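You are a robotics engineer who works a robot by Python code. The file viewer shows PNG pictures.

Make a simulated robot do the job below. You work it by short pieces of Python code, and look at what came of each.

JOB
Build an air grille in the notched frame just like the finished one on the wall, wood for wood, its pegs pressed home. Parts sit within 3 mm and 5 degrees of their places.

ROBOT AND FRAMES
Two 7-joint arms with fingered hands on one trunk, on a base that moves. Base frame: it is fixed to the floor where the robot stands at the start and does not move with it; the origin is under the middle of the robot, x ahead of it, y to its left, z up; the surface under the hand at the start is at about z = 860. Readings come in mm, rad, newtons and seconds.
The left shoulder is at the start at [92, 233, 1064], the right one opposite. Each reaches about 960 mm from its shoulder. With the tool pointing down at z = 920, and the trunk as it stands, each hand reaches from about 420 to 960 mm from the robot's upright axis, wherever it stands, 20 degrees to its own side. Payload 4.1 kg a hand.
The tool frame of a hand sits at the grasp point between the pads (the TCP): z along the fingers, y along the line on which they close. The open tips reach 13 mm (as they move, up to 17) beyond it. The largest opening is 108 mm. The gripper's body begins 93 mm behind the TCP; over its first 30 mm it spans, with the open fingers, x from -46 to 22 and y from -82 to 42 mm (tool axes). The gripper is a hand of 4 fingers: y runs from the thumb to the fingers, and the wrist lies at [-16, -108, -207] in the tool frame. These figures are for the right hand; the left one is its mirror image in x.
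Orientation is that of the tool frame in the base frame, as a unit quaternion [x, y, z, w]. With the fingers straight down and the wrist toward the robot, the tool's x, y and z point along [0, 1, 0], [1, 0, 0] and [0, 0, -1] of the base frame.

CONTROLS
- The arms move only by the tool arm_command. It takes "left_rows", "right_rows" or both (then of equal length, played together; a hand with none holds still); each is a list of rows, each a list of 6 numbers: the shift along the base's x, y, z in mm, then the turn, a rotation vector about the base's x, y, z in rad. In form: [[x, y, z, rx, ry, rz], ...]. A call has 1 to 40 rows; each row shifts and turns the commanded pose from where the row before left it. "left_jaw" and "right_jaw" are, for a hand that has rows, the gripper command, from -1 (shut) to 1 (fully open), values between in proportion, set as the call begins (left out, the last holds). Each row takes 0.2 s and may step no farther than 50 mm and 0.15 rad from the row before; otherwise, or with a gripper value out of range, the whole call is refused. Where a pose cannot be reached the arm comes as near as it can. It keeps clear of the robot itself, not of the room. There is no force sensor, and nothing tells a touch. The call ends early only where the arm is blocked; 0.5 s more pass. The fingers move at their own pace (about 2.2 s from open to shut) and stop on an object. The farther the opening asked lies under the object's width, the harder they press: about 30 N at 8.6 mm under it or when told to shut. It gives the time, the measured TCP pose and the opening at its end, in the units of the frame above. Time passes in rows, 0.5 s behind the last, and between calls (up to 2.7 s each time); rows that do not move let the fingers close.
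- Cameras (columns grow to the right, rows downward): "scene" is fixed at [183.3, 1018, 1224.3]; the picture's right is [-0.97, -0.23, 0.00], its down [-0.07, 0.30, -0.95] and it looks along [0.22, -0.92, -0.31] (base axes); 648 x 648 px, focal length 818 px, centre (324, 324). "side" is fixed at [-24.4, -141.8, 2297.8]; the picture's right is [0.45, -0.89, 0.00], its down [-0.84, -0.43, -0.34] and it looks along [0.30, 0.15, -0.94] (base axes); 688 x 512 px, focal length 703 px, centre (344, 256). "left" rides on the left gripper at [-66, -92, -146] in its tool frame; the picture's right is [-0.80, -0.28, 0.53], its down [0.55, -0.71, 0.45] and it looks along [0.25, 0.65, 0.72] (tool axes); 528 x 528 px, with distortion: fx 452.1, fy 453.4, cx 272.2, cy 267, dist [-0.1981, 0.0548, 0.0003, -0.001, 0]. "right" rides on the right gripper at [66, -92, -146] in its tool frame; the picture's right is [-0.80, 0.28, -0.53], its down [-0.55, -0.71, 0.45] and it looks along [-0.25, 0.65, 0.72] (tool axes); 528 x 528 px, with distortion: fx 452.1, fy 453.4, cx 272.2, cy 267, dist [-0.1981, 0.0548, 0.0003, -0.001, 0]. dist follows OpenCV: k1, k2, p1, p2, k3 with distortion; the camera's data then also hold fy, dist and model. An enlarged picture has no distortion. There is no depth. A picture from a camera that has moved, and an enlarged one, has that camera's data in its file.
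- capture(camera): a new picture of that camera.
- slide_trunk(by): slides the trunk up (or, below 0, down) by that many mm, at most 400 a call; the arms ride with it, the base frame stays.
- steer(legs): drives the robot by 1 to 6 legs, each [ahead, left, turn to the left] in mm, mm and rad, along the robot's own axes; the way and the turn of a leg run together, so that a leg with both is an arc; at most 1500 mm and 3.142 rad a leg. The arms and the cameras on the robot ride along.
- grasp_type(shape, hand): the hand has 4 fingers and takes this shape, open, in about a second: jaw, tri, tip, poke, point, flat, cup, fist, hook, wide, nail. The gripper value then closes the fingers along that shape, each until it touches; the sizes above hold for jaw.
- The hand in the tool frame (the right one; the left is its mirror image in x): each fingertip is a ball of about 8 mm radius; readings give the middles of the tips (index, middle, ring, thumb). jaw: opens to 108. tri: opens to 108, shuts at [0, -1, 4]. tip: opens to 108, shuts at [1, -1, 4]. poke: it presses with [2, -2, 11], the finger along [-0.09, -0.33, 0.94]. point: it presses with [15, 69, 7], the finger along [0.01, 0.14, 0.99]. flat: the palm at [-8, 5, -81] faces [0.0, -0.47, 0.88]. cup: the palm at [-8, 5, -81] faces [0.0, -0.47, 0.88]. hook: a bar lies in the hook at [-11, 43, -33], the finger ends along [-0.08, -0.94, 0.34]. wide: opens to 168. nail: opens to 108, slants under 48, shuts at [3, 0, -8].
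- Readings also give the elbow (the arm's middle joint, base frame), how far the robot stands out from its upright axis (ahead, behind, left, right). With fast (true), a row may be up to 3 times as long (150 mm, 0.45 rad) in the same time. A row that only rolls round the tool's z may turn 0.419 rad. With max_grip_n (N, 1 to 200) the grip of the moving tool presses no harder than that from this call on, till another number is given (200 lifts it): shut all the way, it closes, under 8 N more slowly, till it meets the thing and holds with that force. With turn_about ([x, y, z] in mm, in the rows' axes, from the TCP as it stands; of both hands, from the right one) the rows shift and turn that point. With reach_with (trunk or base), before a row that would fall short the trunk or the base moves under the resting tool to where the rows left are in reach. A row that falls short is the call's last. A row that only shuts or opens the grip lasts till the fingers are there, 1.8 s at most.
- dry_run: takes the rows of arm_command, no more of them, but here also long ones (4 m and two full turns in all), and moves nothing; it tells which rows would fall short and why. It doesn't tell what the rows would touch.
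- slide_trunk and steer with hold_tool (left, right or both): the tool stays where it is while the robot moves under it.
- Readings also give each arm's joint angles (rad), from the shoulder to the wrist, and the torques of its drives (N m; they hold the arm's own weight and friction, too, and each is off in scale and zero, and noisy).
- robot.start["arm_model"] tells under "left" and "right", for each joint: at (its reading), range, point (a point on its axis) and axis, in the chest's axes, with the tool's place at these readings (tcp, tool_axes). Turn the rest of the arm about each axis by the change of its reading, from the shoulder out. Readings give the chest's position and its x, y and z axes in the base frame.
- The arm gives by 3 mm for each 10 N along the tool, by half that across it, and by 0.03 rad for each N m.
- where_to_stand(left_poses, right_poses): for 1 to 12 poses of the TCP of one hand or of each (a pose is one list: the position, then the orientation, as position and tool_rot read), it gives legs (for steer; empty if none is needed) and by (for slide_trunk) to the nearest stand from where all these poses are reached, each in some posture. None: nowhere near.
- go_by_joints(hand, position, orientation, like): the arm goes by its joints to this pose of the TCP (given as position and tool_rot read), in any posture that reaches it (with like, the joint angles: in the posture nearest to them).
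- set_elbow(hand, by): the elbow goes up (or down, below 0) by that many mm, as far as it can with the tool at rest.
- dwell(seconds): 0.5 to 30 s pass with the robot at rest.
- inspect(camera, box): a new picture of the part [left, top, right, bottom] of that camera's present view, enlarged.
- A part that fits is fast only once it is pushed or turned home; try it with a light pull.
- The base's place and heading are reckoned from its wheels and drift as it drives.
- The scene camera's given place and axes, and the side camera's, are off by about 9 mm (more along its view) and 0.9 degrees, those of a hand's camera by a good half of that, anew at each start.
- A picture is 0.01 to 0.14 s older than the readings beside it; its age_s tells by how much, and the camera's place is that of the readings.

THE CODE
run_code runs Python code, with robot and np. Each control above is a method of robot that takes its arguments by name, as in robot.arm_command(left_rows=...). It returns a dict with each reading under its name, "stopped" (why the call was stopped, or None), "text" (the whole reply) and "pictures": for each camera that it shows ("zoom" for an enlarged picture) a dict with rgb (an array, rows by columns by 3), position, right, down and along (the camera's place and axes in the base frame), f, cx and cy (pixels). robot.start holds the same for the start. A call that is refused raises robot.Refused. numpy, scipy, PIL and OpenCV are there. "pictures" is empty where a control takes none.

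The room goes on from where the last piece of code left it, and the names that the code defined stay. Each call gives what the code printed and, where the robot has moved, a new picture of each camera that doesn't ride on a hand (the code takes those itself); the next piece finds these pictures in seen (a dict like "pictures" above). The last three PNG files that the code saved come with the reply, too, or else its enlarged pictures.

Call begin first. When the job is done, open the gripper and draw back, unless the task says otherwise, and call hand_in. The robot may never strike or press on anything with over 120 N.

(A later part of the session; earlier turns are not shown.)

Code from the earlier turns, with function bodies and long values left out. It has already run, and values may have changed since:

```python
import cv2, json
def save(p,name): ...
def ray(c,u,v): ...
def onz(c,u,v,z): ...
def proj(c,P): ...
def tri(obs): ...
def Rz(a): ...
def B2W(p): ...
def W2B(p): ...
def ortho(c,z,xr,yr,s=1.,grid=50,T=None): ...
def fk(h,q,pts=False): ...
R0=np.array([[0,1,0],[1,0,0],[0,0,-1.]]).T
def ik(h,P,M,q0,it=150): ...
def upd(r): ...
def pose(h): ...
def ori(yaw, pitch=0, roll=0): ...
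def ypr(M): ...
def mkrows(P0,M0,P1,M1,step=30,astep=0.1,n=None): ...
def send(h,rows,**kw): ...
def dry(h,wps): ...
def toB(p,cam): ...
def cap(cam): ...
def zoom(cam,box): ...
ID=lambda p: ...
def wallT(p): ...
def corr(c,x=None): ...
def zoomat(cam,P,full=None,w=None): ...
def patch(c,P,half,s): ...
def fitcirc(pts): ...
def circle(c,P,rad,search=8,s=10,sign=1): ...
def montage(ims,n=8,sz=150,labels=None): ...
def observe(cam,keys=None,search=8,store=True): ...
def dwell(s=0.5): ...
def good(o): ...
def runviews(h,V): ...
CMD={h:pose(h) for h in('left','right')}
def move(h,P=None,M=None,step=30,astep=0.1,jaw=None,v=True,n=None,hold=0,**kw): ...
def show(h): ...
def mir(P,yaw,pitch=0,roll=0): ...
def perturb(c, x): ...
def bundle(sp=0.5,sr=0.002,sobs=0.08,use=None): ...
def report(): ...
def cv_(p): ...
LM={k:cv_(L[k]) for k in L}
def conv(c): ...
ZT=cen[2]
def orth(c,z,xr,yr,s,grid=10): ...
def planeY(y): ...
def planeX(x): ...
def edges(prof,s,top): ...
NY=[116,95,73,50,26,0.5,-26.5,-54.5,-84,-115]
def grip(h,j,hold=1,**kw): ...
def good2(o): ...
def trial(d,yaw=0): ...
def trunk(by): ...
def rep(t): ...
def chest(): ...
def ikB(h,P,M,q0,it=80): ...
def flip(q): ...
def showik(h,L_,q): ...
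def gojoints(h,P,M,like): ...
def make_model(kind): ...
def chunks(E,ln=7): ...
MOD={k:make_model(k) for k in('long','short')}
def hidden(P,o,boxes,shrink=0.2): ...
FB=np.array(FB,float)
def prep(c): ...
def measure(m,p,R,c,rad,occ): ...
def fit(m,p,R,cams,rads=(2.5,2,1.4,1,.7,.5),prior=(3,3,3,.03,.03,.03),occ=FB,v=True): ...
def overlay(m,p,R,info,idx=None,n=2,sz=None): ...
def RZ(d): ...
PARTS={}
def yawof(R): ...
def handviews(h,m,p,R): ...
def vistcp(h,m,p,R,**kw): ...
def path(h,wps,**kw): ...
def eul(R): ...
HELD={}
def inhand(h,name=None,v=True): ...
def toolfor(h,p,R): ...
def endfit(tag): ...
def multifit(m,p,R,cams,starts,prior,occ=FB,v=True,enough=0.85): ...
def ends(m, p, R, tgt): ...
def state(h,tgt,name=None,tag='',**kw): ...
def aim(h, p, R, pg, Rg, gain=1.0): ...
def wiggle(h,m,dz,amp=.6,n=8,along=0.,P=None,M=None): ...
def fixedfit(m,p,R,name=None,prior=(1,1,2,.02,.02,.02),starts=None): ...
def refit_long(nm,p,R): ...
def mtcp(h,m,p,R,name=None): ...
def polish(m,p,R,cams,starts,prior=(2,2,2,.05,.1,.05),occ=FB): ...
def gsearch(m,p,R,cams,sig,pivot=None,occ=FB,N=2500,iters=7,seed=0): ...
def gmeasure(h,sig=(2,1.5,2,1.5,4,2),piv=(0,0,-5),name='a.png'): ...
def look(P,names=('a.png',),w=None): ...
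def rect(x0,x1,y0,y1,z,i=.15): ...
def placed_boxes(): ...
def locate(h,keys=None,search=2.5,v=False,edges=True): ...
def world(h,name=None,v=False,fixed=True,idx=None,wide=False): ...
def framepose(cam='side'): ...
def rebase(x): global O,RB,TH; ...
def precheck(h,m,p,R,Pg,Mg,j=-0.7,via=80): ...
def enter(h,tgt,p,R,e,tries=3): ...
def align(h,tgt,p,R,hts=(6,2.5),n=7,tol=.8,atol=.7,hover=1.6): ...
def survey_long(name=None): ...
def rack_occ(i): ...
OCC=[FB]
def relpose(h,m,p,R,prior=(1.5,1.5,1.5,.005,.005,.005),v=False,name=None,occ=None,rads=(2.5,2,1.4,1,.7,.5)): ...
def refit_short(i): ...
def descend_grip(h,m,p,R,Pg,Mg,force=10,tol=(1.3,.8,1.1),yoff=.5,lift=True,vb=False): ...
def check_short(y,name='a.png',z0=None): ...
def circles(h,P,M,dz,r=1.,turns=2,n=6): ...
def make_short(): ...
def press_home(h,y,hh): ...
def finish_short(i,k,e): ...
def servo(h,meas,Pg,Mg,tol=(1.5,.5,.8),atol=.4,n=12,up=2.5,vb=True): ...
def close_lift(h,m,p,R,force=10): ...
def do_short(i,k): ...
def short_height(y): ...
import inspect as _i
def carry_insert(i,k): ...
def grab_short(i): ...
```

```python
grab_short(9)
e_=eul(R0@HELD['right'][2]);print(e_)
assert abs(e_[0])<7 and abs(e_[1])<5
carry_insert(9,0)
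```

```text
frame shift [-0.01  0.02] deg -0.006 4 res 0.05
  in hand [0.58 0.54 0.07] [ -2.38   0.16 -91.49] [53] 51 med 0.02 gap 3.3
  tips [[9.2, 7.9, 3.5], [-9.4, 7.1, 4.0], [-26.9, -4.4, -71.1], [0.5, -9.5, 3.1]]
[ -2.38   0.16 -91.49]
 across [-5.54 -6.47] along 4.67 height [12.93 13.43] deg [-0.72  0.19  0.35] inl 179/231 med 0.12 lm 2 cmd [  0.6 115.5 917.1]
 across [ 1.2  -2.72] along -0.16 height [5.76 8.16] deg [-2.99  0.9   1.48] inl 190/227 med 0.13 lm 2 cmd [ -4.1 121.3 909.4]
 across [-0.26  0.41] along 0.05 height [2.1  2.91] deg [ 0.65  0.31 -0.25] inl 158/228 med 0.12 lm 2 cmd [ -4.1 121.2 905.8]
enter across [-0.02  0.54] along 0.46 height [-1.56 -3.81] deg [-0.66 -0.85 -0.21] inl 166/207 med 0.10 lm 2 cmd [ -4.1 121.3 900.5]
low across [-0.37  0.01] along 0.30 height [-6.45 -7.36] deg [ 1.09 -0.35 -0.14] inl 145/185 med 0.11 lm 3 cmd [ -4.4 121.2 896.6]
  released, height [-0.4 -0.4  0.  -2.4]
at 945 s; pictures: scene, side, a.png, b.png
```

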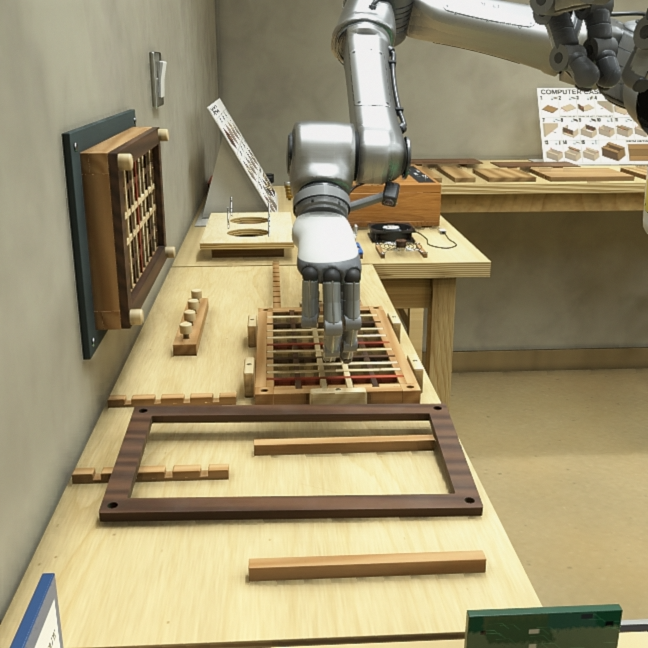

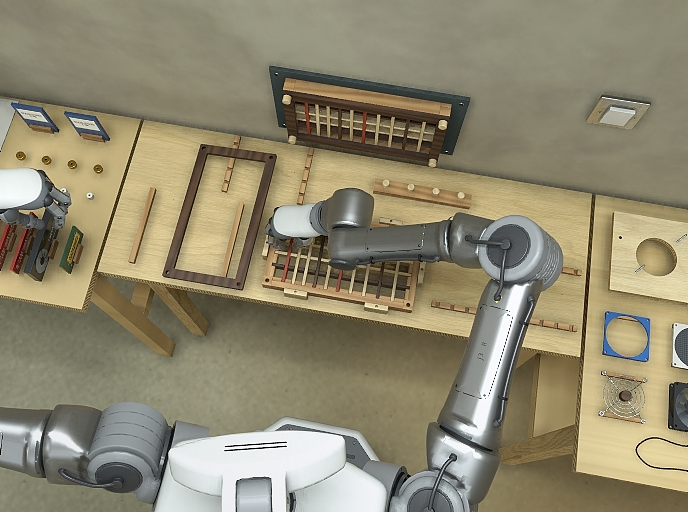

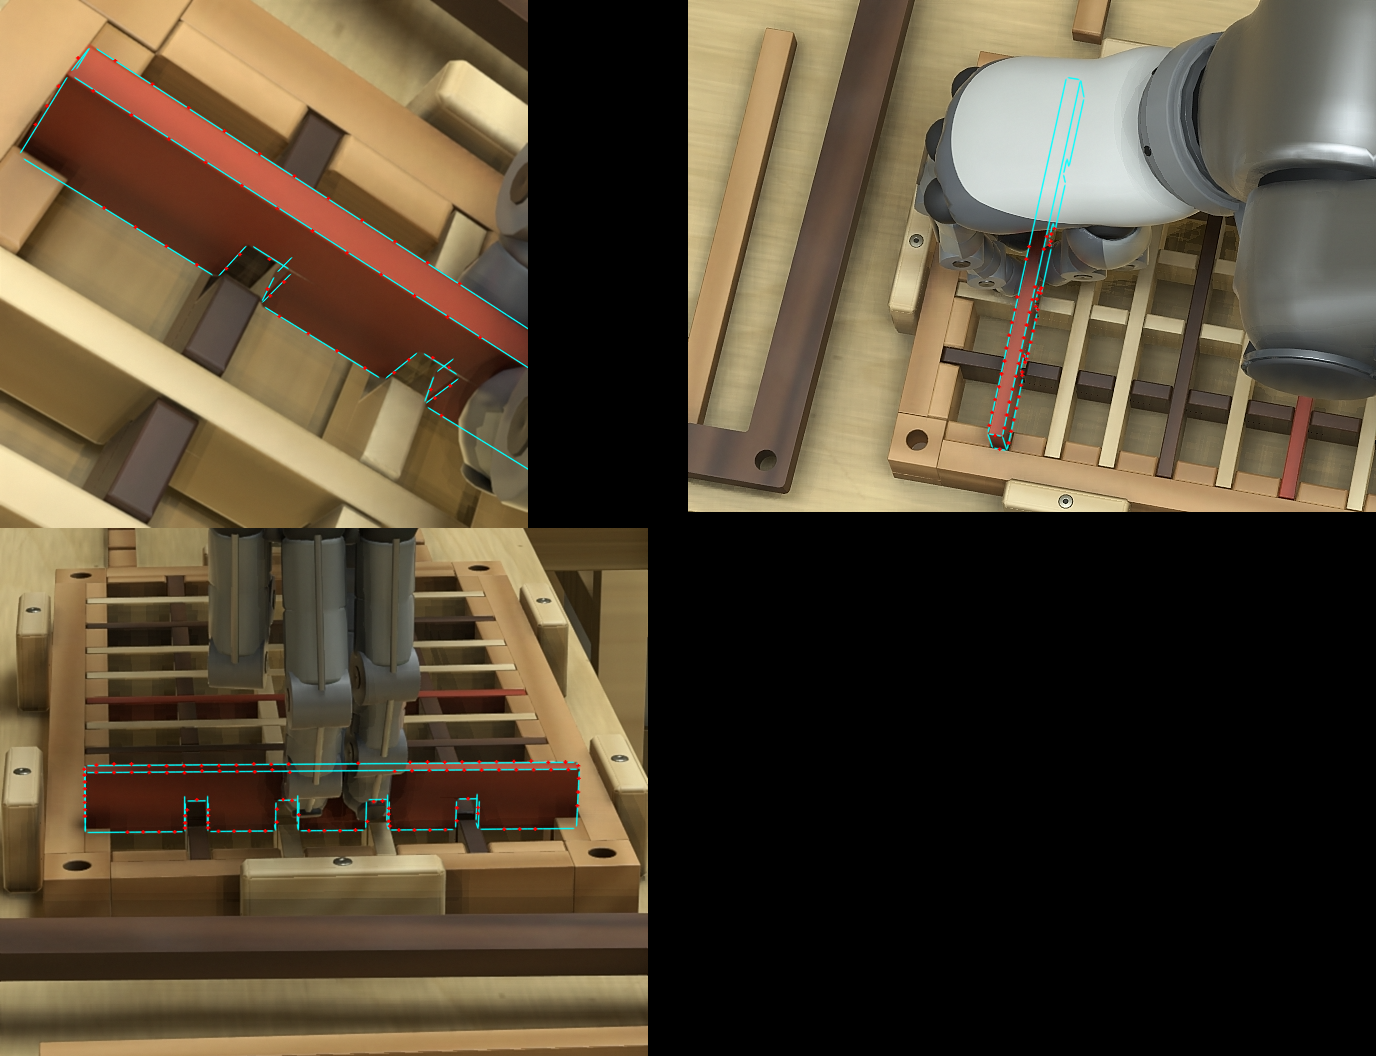

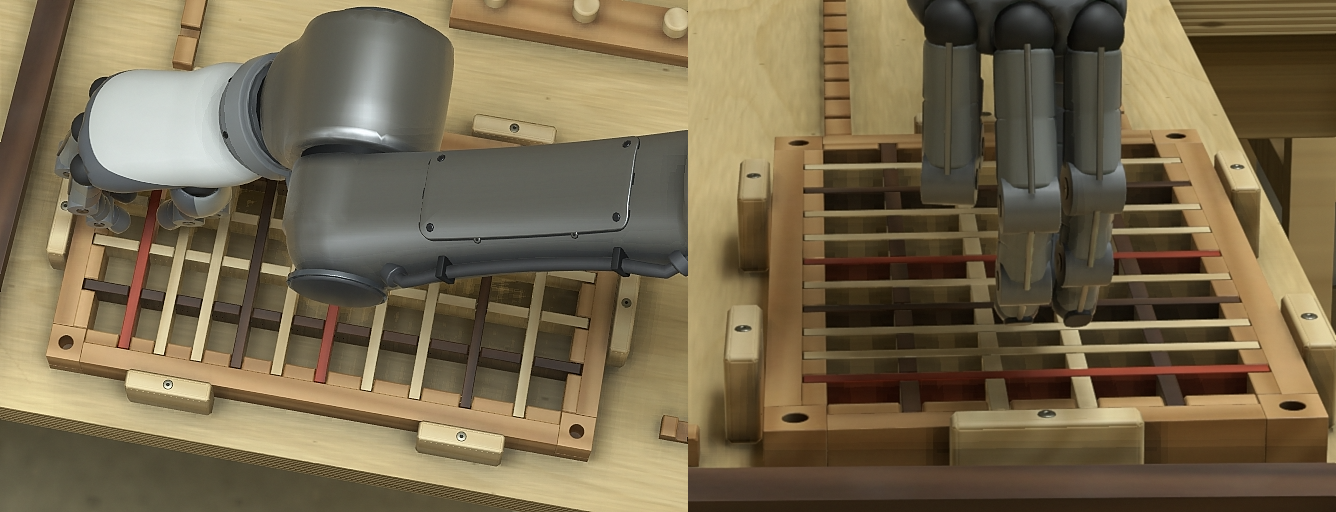

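```python
h='right';P,M=CMD[h];move(h,(P[0],P[1],980),ori(90),v=False);move(h,(-60,-480,1060),ori(90),step=35)
fx=framepose();rebase(fx)
z1=zoomat('side',(0,0,ZT),w=190);z2=zoomat('side',(209,0,1046),w=190)
a=ortho(corr(z1),ZT,(-100,100),(-170,170),3,0)
b=ortho(corr(z2),0,(1046-100,1046+100),(-170,170),3,0,T=planeX(218))
print(a.shape,b.shape)
save(np.vstack([b,a]),'a.png')
for y in NY: print(y,short_height(y))
save(np.hstack([z1['rgb'],z2['rgb']]),'b.png')
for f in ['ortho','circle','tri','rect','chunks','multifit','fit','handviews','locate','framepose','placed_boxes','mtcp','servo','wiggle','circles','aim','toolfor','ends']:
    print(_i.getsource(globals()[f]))
```

```text
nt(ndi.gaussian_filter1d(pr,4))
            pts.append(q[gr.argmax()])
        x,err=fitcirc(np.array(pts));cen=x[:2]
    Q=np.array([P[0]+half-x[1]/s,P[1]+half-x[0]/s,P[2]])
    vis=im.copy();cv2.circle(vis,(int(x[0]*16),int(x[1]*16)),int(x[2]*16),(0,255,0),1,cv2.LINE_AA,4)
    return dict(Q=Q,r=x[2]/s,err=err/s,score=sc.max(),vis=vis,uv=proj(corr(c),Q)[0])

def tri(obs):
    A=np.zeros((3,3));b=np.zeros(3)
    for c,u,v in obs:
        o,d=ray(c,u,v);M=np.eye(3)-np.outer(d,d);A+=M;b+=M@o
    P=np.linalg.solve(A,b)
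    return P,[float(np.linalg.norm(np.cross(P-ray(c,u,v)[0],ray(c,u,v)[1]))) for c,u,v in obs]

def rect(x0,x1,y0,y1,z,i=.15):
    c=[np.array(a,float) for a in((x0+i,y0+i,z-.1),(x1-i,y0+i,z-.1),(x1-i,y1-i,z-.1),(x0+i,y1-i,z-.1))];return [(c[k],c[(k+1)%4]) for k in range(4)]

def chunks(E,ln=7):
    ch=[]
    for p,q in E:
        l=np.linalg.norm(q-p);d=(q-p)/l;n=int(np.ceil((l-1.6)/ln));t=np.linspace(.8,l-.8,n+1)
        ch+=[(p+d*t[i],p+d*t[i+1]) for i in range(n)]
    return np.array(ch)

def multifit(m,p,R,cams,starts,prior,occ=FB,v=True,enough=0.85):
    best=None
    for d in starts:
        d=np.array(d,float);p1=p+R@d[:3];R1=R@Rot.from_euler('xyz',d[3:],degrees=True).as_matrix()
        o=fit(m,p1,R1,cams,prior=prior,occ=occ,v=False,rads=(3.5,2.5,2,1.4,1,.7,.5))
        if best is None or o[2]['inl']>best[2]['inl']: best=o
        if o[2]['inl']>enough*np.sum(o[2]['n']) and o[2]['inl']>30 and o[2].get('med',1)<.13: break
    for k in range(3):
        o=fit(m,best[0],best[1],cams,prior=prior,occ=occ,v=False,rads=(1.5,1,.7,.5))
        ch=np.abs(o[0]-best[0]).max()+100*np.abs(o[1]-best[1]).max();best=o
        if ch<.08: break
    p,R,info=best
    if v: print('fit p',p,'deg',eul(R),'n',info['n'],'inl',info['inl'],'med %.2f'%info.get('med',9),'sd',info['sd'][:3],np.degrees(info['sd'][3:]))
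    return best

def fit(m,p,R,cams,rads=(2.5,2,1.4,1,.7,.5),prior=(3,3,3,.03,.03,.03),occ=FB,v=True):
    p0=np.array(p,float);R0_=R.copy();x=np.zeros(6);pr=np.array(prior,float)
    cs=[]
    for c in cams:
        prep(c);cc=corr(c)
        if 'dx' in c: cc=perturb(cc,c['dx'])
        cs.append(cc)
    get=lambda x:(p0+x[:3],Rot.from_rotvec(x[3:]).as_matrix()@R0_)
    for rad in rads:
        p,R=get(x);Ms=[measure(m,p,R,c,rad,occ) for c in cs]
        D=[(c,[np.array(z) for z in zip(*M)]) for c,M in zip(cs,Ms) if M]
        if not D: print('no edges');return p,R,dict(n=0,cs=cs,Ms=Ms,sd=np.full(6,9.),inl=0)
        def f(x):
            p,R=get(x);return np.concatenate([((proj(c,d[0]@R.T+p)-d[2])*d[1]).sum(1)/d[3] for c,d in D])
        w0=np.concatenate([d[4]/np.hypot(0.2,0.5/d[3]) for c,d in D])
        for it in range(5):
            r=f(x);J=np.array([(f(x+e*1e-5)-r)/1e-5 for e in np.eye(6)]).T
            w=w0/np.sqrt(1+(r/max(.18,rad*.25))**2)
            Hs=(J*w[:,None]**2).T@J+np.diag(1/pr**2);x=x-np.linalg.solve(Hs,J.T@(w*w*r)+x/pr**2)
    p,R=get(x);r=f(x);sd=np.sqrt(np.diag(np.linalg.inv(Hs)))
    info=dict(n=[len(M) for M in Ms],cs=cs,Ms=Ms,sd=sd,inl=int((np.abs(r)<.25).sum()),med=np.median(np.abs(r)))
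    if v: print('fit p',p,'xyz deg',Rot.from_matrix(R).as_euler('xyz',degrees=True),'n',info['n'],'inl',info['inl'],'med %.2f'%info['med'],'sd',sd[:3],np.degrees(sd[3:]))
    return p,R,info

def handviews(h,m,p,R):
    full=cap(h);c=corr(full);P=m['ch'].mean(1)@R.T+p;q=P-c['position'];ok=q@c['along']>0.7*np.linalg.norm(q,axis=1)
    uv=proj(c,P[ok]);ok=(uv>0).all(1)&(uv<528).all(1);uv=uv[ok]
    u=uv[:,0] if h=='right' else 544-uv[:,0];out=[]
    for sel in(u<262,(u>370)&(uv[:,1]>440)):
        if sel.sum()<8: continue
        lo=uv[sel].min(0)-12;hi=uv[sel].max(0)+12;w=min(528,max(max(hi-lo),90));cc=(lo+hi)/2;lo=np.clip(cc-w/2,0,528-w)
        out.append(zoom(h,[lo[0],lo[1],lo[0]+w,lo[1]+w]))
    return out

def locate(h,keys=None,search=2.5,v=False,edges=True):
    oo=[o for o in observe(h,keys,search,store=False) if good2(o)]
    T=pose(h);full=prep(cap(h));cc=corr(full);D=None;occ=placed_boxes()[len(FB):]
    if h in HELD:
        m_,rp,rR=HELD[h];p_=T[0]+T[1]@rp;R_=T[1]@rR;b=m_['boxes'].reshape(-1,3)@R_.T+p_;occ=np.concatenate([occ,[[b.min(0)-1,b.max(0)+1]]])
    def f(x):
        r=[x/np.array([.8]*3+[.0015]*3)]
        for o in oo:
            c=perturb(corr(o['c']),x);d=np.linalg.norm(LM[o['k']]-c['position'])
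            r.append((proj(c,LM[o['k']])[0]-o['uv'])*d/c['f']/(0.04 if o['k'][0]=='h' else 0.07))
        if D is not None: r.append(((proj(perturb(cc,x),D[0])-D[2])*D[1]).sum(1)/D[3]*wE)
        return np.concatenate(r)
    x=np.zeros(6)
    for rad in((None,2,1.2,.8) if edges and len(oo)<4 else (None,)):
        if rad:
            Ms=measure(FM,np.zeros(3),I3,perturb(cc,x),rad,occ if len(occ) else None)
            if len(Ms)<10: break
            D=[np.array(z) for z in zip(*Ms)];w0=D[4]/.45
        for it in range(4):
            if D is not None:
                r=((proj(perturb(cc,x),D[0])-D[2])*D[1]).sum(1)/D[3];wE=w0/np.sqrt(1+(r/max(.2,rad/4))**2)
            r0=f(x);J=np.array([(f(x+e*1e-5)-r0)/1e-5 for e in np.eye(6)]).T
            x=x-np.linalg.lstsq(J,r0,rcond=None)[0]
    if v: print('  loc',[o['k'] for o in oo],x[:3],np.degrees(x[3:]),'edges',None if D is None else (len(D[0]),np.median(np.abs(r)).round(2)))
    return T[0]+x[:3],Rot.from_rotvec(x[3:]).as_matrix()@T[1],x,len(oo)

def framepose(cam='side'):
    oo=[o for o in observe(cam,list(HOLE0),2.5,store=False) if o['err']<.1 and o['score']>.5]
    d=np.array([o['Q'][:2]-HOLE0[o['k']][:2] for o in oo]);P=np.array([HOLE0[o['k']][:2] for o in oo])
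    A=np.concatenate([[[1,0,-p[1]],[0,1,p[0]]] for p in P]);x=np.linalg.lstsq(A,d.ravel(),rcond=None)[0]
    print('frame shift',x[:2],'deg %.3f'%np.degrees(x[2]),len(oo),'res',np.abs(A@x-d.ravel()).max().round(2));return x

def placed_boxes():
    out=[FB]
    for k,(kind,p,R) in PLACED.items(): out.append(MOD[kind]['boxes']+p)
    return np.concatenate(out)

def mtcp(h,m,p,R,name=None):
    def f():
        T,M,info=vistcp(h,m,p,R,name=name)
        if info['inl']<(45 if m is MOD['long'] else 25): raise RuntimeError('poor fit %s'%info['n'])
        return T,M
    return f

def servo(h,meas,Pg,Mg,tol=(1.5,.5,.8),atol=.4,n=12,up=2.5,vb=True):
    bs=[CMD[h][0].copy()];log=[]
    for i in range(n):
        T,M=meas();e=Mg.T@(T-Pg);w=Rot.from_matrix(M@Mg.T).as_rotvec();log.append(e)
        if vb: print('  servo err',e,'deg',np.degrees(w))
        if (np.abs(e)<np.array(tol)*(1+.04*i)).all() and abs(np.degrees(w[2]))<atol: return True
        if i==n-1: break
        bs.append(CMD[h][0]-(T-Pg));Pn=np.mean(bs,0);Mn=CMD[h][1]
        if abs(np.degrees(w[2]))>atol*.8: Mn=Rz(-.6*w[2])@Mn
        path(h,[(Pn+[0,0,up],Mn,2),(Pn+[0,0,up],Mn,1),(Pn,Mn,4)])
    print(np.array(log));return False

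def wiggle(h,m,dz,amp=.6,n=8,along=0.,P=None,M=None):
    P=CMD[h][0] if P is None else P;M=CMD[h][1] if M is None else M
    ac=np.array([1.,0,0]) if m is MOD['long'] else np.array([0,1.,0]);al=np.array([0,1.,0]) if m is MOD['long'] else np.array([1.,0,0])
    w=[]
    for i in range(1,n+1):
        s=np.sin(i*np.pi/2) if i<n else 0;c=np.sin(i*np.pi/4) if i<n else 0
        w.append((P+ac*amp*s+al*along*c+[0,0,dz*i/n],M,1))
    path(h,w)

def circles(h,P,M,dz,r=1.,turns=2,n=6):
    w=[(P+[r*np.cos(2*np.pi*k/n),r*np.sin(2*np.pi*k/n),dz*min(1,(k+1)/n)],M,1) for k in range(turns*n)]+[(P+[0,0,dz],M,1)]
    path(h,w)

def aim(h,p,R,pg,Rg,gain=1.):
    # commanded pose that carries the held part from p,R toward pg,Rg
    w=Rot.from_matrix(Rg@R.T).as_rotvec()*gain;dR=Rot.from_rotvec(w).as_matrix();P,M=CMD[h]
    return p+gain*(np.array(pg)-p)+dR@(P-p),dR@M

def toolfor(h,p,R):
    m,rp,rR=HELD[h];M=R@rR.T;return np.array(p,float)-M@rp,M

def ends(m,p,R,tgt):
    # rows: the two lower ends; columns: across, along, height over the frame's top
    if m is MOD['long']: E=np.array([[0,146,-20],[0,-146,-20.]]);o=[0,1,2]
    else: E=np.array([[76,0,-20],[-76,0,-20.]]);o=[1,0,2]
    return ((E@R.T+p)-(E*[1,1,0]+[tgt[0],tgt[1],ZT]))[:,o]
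at 951 s; pictures: scene, side, a.png, b.png
```

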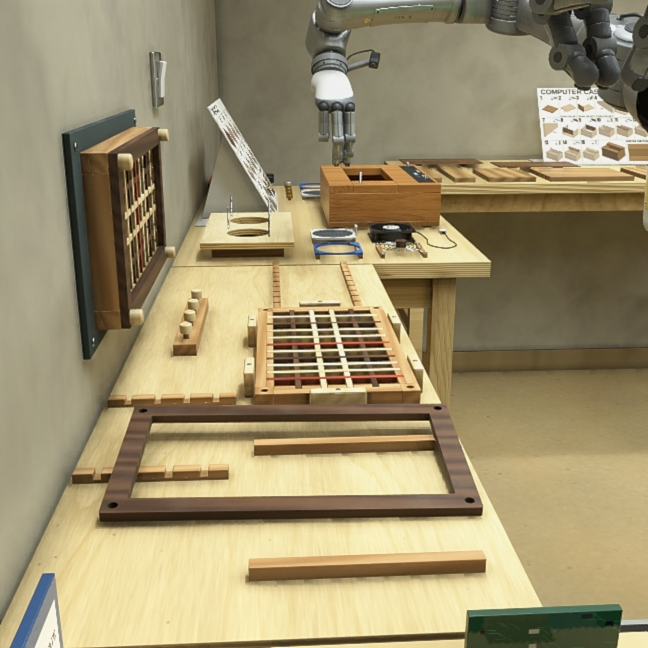

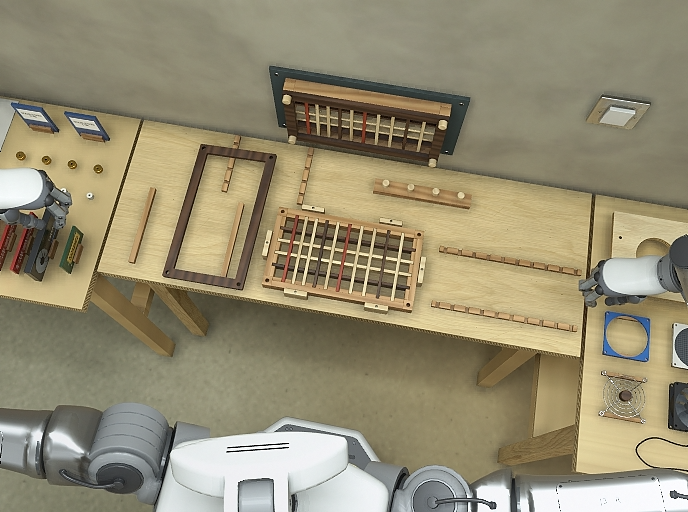

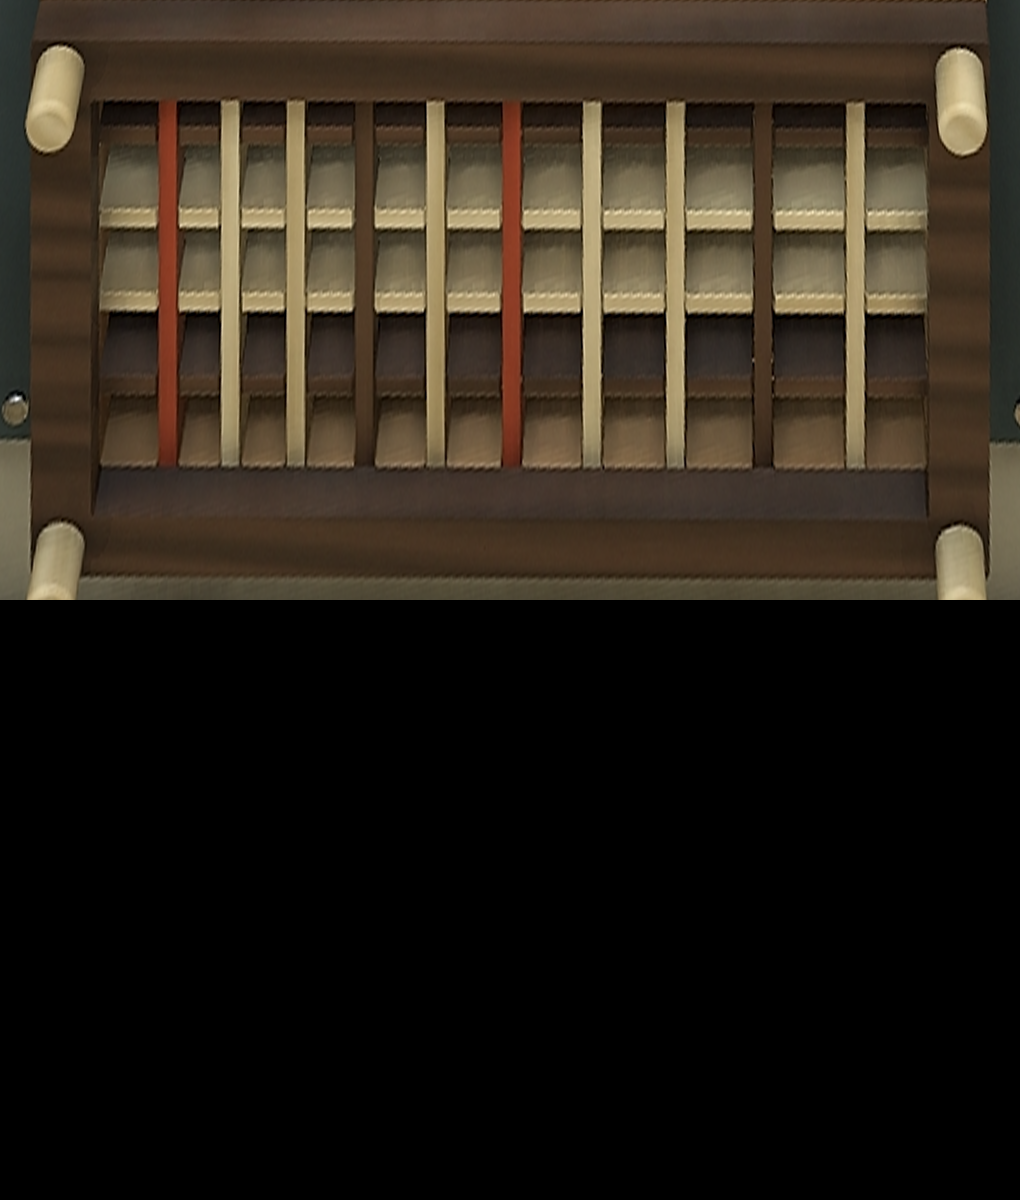

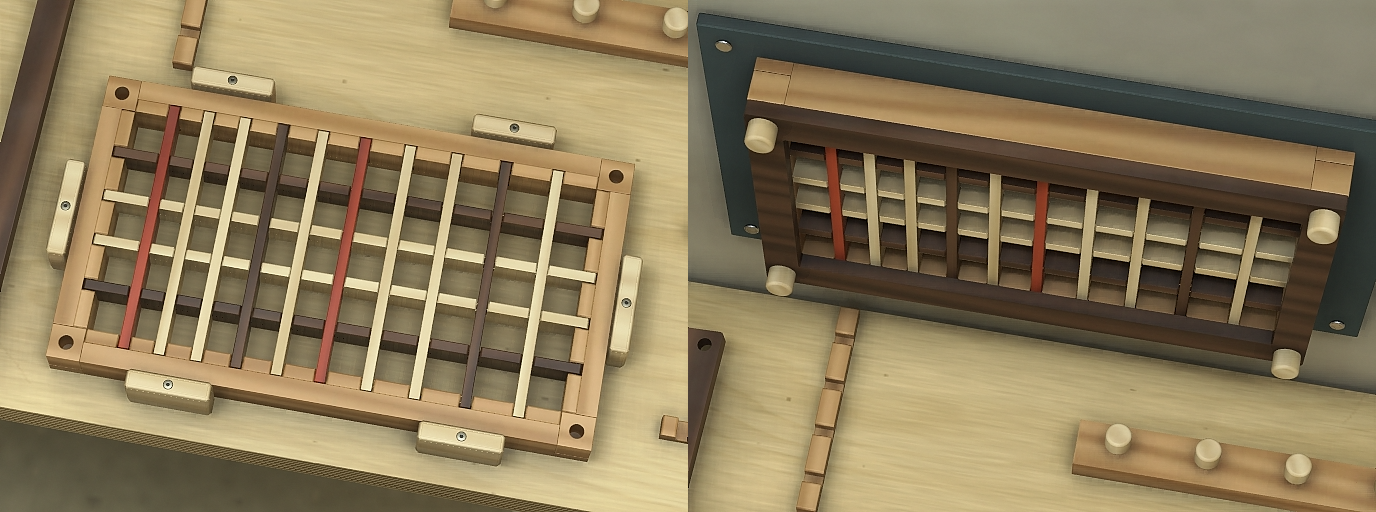

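```python
for y in NY: print(y,short_height(y))
g={'a':(202.4,359.6,872.4),'b':(199.4,202.4,887.6),'c':(-95.7,365.3,869.5),'d':(-98.7,208.2,884.7)}
CH={};vs=[]
for k,P in g.items():
    P=np.array(P)
    for it in range(2):
        ob=[];row=[]
        for cam in('side','scene'):
            c=zoomat(cam,P,w=60) 
            o=circle(c,P,4.3,5 if cam=='side' else 8);ob.append((corr(c),*o['uv']));row.append(o)
        P,res=tri(ob)
    print(k,P,res,[(round(o['r'],2),round(o['err'],2),round(o['score'],2)) for o in row]);CH[k]=P
    vs.append(np.vstack([cv2.resize(o['vis'],(300,300)) for o in row]))
save(np.hstack(vs),'a.png')
print(np.linalg.norm(CH['a']-CH['b']),np.linalg.norm(CH['c']-CH['d']),np.linalg.norm(CH['a']-CH['c']),np.linalg.norm(CH['b']-CH['d']))
save(np.hstack([zoomat('side',(50,285,880),w=230)['rgb'],zoomat('scene',(50,285,880),w=420)['rgb'][68:580]]),'b.png')
save(np.hstack([zoomat('scene',CH['c'],w=108)['rgb'],zoomat('scene',CH['a'],w=108)['rgb']]),'c.png')
```

```text
116 [-0.1 -0.1  0.  -2.4]
95 [-0.2 -0.2 -0.1 -0.1]
73 [-0.4 -0.4 -0.3 -0.3]
50 [-0.2 -0.2 -0.1 -0.1]
26 [-0.2 -0.2 -0.2 -0.2]
0.5 [ 0.   0.  -0.1 -0.1]
-26.5 [-0.2 -0.2 -0.2 -0.1]
-54.5 [-0.1 -0.1 -0.1 -0.1]
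-84 [-1.1 -1.1 -1.1  0. ]
-115 [-0.2 -1.3 -0.2 -0.1]
a [203.43 357.63 872.55] [0.08105887836014812, 0.08105887836007705] [(np.float64(4.37), np.float64(0.1), np.float32(0.61)), (np.float64(4.72), np.float64(0.24), np.float32(1.03))]
b [200.27 200.38 887.89] [0.07920201588069754, 0.07920201588079864] [(np.float64(4.36), np.float64(0.09), np.float32(0.68)), (np.float64(4.85), np.float64(0.29), np.float32(1.03))]
c [-94.66 363.23 869.45] [0.06290784176363944, 0.06290784176363814] [(np.float64(4.62), np.float64(0.08), np.float32(0.44)), (np.float64(4.65), np.float64(0.22), np.float32(0.93))]
d [-97.74 206.25 884.89] [0.02192661749276027, 0.021926617492838064] [(np.float64(4.37), np.float64(0.05), np.float32(0.54)), (np.float64(4.73), np.float64(0.26), np.float32(1.42))]
158.02285830607985 157.75993284682136 298.1613151375943 298.08700321146785
at 951 s; pictures: a.png, b.png, c.png
```

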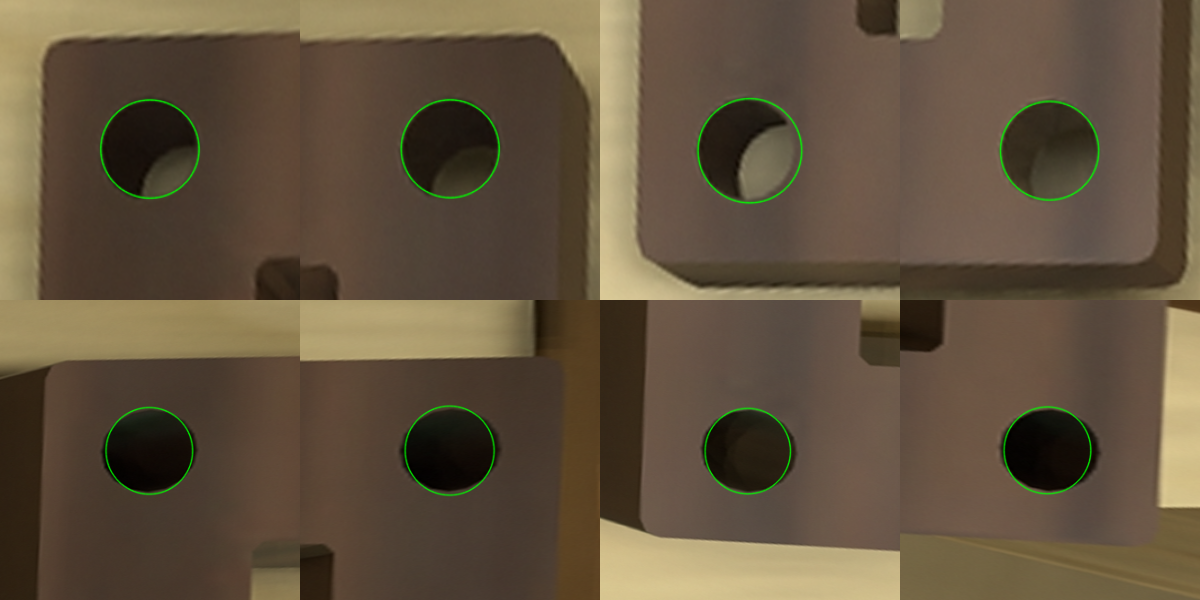

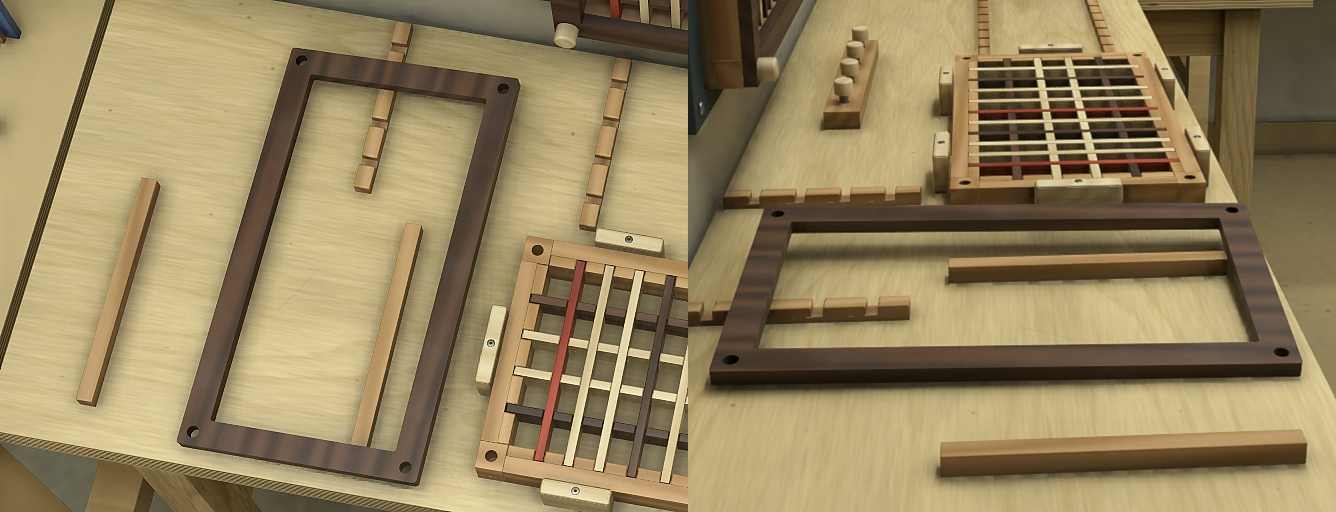

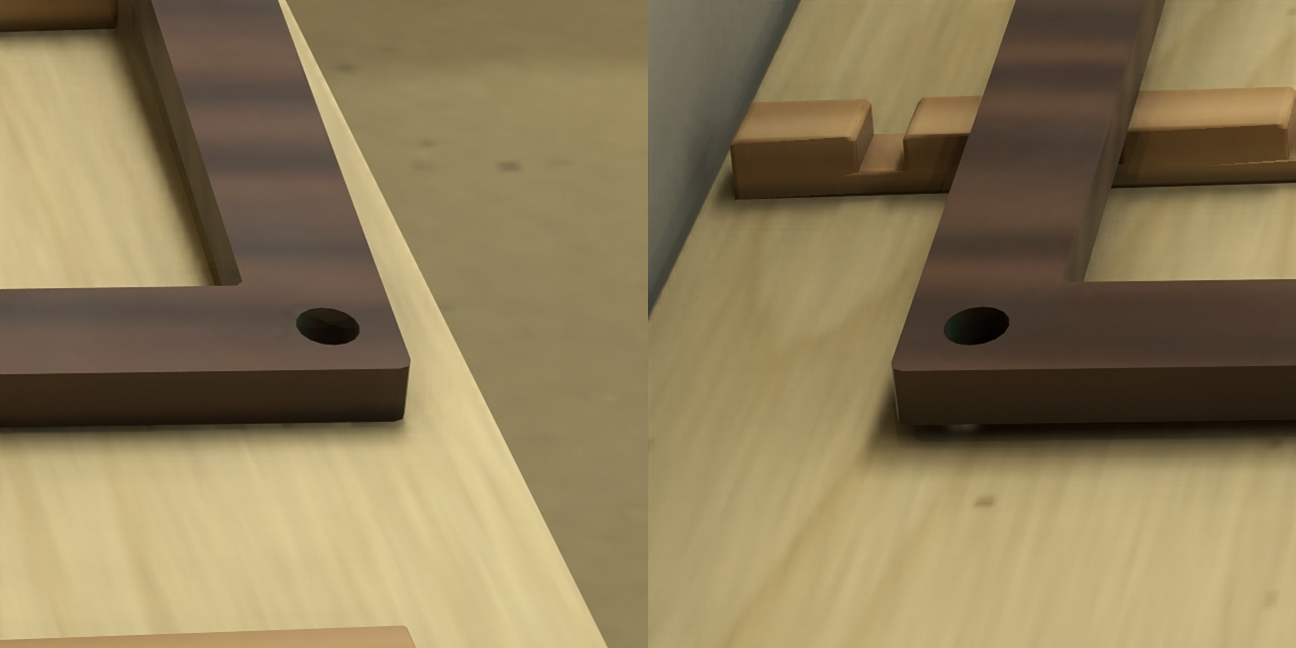

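```python
print(FB.reshape(-1,6))
print({k:v.round(1) for k,v in LM.items()})
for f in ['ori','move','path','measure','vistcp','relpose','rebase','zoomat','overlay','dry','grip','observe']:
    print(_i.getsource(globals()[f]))
```

```text
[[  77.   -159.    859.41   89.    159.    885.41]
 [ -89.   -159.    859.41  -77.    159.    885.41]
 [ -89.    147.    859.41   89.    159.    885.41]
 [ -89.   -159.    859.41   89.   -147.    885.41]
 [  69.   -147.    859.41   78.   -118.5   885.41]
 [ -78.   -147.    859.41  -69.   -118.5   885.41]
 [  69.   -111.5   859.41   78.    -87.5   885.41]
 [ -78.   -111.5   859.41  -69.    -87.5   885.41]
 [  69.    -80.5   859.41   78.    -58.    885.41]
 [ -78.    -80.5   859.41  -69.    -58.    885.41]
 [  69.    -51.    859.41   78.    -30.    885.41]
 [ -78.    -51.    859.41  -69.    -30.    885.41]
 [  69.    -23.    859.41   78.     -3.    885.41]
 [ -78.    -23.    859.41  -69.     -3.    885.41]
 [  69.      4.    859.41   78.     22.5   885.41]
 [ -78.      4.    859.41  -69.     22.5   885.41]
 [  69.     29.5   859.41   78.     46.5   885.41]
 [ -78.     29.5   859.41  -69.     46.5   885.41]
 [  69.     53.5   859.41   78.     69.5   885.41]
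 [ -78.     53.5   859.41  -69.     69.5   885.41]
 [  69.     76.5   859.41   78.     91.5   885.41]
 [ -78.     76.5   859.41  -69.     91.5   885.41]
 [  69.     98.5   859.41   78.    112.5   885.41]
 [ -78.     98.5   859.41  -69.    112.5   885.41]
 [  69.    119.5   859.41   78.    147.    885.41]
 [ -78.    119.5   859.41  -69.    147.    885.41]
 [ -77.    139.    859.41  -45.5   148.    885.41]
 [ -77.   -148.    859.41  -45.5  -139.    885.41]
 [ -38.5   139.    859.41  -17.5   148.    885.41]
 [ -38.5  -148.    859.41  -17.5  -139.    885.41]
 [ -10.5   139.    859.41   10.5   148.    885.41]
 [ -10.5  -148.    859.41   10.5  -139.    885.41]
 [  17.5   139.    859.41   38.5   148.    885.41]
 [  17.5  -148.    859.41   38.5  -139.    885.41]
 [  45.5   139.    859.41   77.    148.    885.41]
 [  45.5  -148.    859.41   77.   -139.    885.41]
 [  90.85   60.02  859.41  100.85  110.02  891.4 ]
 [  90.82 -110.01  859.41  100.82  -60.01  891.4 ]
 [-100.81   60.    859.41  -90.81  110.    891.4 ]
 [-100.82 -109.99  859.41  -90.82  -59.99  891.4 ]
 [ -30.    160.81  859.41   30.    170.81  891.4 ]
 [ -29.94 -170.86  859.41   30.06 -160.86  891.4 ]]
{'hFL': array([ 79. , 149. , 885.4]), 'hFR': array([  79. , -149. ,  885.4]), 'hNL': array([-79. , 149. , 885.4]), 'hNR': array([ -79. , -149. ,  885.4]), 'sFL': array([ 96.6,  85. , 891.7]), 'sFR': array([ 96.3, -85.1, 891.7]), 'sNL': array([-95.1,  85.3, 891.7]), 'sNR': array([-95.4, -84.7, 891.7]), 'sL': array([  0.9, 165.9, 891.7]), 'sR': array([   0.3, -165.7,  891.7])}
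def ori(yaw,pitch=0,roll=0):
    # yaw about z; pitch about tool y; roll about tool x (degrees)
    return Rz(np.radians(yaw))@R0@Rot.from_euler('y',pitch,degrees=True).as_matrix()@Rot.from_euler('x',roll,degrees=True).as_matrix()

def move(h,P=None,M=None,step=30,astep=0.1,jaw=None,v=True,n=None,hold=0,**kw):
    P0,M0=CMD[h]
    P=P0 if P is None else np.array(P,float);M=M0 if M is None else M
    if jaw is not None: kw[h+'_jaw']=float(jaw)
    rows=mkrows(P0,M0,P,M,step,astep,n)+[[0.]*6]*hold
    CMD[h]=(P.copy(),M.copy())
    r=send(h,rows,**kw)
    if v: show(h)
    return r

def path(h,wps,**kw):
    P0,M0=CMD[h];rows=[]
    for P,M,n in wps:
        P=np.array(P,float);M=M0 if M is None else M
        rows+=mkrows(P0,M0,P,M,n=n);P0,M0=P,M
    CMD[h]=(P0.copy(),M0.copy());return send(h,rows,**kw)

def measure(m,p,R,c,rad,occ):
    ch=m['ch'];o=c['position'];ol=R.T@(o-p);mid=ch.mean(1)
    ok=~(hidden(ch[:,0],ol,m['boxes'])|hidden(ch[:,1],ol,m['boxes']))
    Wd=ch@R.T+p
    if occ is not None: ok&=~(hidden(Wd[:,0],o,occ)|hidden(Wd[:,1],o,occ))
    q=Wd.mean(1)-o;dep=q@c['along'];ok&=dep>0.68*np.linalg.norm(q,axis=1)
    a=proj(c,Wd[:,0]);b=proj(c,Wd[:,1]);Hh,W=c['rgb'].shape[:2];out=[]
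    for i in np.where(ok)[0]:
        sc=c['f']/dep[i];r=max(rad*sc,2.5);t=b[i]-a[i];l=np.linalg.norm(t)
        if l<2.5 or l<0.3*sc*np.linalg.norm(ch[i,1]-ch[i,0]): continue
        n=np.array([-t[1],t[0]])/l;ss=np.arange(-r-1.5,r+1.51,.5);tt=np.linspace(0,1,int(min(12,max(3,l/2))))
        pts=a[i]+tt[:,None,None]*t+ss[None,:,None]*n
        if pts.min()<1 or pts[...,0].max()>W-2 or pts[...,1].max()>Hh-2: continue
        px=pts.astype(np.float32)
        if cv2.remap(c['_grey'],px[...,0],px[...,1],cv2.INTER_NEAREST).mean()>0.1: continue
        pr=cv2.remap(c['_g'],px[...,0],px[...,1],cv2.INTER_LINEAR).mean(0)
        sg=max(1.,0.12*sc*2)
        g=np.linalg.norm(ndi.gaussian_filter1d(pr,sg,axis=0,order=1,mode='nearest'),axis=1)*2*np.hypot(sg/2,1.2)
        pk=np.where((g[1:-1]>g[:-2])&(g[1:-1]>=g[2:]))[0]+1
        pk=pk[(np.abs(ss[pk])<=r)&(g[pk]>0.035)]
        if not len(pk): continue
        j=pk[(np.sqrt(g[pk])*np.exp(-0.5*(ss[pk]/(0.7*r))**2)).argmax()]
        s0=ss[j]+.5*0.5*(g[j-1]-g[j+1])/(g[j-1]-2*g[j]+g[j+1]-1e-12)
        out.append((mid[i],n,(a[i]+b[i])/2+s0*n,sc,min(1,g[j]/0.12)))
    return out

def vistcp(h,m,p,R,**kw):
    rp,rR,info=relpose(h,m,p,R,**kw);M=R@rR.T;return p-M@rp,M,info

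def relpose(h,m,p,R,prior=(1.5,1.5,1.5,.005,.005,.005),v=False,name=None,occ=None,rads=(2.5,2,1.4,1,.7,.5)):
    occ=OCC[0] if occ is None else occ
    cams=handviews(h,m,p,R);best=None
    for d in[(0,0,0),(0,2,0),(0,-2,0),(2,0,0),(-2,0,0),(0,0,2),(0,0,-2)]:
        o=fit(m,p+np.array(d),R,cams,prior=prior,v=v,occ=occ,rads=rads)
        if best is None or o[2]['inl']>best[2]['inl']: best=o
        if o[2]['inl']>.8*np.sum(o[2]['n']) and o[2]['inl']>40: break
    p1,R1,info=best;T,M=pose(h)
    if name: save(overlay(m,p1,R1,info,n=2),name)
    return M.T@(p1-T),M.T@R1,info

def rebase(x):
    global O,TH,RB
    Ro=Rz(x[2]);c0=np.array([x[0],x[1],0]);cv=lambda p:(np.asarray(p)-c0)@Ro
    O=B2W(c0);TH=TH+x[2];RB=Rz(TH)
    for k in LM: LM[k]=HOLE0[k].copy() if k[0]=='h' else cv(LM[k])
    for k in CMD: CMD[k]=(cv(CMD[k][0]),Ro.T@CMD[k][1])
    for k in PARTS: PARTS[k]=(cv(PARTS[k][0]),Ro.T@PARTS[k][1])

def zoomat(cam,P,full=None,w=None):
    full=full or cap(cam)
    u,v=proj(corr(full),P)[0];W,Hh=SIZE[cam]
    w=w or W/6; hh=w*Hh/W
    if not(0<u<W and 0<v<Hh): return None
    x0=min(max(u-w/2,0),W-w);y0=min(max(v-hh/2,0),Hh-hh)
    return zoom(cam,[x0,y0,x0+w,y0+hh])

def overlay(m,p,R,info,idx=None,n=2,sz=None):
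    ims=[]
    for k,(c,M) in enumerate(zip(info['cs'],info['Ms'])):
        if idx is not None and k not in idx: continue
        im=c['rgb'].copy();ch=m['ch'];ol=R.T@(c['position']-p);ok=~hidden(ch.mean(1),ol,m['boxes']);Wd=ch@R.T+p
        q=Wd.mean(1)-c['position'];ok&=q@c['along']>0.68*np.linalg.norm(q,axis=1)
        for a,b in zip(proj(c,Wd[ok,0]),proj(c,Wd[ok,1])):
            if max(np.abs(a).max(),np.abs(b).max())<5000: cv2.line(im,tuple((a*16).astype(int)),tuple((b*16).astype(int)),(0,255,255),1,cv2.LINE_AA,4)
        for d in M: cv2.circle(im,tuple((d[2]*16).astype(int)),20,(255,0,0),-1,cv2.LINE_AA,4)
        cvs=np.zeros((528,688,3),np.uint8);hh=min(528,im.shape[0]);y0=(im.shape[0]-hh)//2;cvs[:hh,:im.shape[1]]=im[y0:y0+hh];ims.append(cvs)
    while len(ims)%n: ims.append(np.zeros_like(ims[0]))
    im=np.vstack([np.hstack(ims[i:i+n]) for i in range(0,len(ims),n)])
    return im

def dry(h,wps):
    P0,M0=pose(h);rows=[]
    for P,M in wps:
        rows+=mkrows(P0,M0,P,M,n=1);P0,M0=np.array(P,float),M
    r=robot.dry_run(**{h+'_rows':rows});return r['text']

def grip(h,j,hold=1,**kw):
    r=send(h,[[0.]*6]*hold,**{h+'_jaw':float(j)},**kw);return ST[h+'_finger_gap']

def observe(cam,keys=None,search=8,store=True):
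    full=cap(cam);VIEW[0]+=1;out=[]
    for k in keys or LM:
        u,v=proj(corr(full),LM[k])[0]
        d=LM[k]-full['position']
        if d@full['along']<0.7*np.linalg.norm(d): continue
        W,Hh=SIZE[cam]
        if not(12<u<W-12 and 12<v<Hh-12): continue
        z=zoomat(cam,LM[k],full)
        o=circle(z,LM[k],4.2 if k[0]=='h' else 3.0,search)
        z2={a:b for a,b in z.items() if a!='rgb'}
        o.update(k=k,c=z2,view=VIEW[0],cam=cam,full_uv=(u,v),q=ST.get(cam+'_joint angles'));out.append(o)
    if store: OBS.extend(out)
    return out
at 951 s; pictures: none, as the robot has not moved
```

```python
def kabsch(A,B):
    a=A.mean(0);b=B.mean(0);U,S,Vt=np.linalg.svd((B-b).T@(A-a));D=np.diag([1,1,np.linalg.det(U@Vt)]);R=U@D@Vt;return b-R@a,R
# cover's own axes = bench axes once it is in place (turned by -90 deg from where it lies)
CL={'a':(79,-149,0),'b':(-79,-149,0),'c':(79,149,0),'d':(-79,149,0)}
pc,Rc=kabsch(np.array([CL[k] for k in'abcd'],float),np.array([CH[k] for k in 'abcd']))
print(pc,eul(Rc));print(np.array([CL[k] for k in'abcd'])@Rc.T+pc-np.array([CH[k] for k in 'abcd']))
def covermod(t,ox=89,oy=159,ix=69,iy=139):
    E=[]
    for z in(0,-t):
        for s in(1,-1):
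            E+=[(np.array([s*ox,-oy+2,z]),np.array([s*ox,oy-2,z])),(np.array([-ox+2,s*oy,z]),np.array([ox-2,s*oy,z])),(np.array([s*ix,-iy+1,z]),np.array([s*ix,iy-1,z])),(np.array([-ix+1,s*iy,z]),np.array([ix-1,s*iy,z]))]
    E=[(a.astype(float),b.astype(float)) for a,b in E];e=.15
    B=np.array([[[ix+e,-oy+e,-t+e],[ox-e,oy-e,-e]],[[-ox+e,-oy+e,-t+e],[-ix-e,oy-e,-e]],[[-ox+e,iy+e,-t+e],[ox-e,oy-e,-e]],[[-ox+e,-oy+e,-t+e],[ox-e,-iy-e,-e]]])
    return dict(boxes=B,E=E,ch=chunks(E,14))
cams=[zoomat('side',CH[k]*.75+pc*.25,w=115) for k in 'abcd']+[zoomat('scene',(CH['a']+CH['b'])/2*.7+pc*.3,w=220),zoomat('scene',(CH['c']+CH['d'])/2*.7+pc*.3,w=220)]
for t in(7,7.5,8,8.5,9,10):
    m=covermod(t);print(t,end=' ');o=fit(m,pc,Rc,cams,rads=(1.4,1,.7,.5),prior=(.3,.3,.3,.002,.002,.002))
h='right';Mg=Rc@R0;Pg=pc+Rc@[-79,0,0];print(Pg,ypr(Mg))
print(dry(h,[((0,0,1000),ori(90)),(Pg+[0,0,60],Mg),(Pg,Mg),(Pg+[-40,0,70],Mg),((-60,120,960),ori(60)),((-79,30,960),ori(30)),((-79,0,960),ori(0)),((-79,0,888),ori(0))]))
```

```text
[ 52.83 281.87 878.7 ] [-0.59  5.59 88.85]
[[-0.06 -0.   -0.03]
 [-0.07  0.03  0.03]
 [ 0.11  0.11  0.02]
 [ 0.02 -0.14 -0.02]]
7 fit p [ 52.83 281.87 878.63] xyz deg [-0.58  5.59 88.83] n [63, 68, 63, 69, 82, 88] inl 302 med 0.07 sd [0.03 0.03 0.03] [0.02 0.02 0.02]
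7.5 fit p [ 52.83 281.86 878.62] xyz deg [-0.58  5.59 88.83] n [63, 67, 63, 69, 84, 86] inl 307 med 0.08 sd [0.03 0.03 0.03] [0.02 0.02 0.02]
8 fit p [ 52.82 281.86 878.59] xyz deg [-0.59  5.58 88.82] n [63, 67, 63, 69, 92, 92] inl 381 med 0.09 sd [0.03 0.02 0.03] [0.02 0.02 0.01]
8.5 fit p [ 52.84 281.9  878.6 ] xyz deg [-0.58  5.58 88.82] n [63, 67, 62, 69, 91, 92] inl 419 med 0.04 sd [0.02 0.02 0.03] [0.02 0.01 0.01]
9 fit p [ 52.85 281.92 878.72] xyz deg [-0.58  5.6  88.82] n [63, 67, 62, 69, 91, 92] inl 422 med 0.06 sd [0.02 0.02 0.03] [0.02 0.02 0.01]
10 fit p [ 52.88 281.94 878.68] xyz deg [-0.58  5.59 88.82] n [63, 67, 62, 69, 76, 83] inl 311 med 0.07 sd [0.03 0.03 0.03] [0.02 0.02 0.02]
[ 51.24 203.26 886.4 ] [88.9  -0.59  5.59]
every row is in reach
right fingertips at the last pose, as now bent (base frame): [[344.0, 66.0, 885.0], [349.0, 48.0, 884.0], [333.0, 25.0, 949.0], [319.0, 48.0, 886.0]]
at 951 s; pictures: scene, side, 4044_zoom.png, 4046_zoom.png, 4048_zoom.png
```

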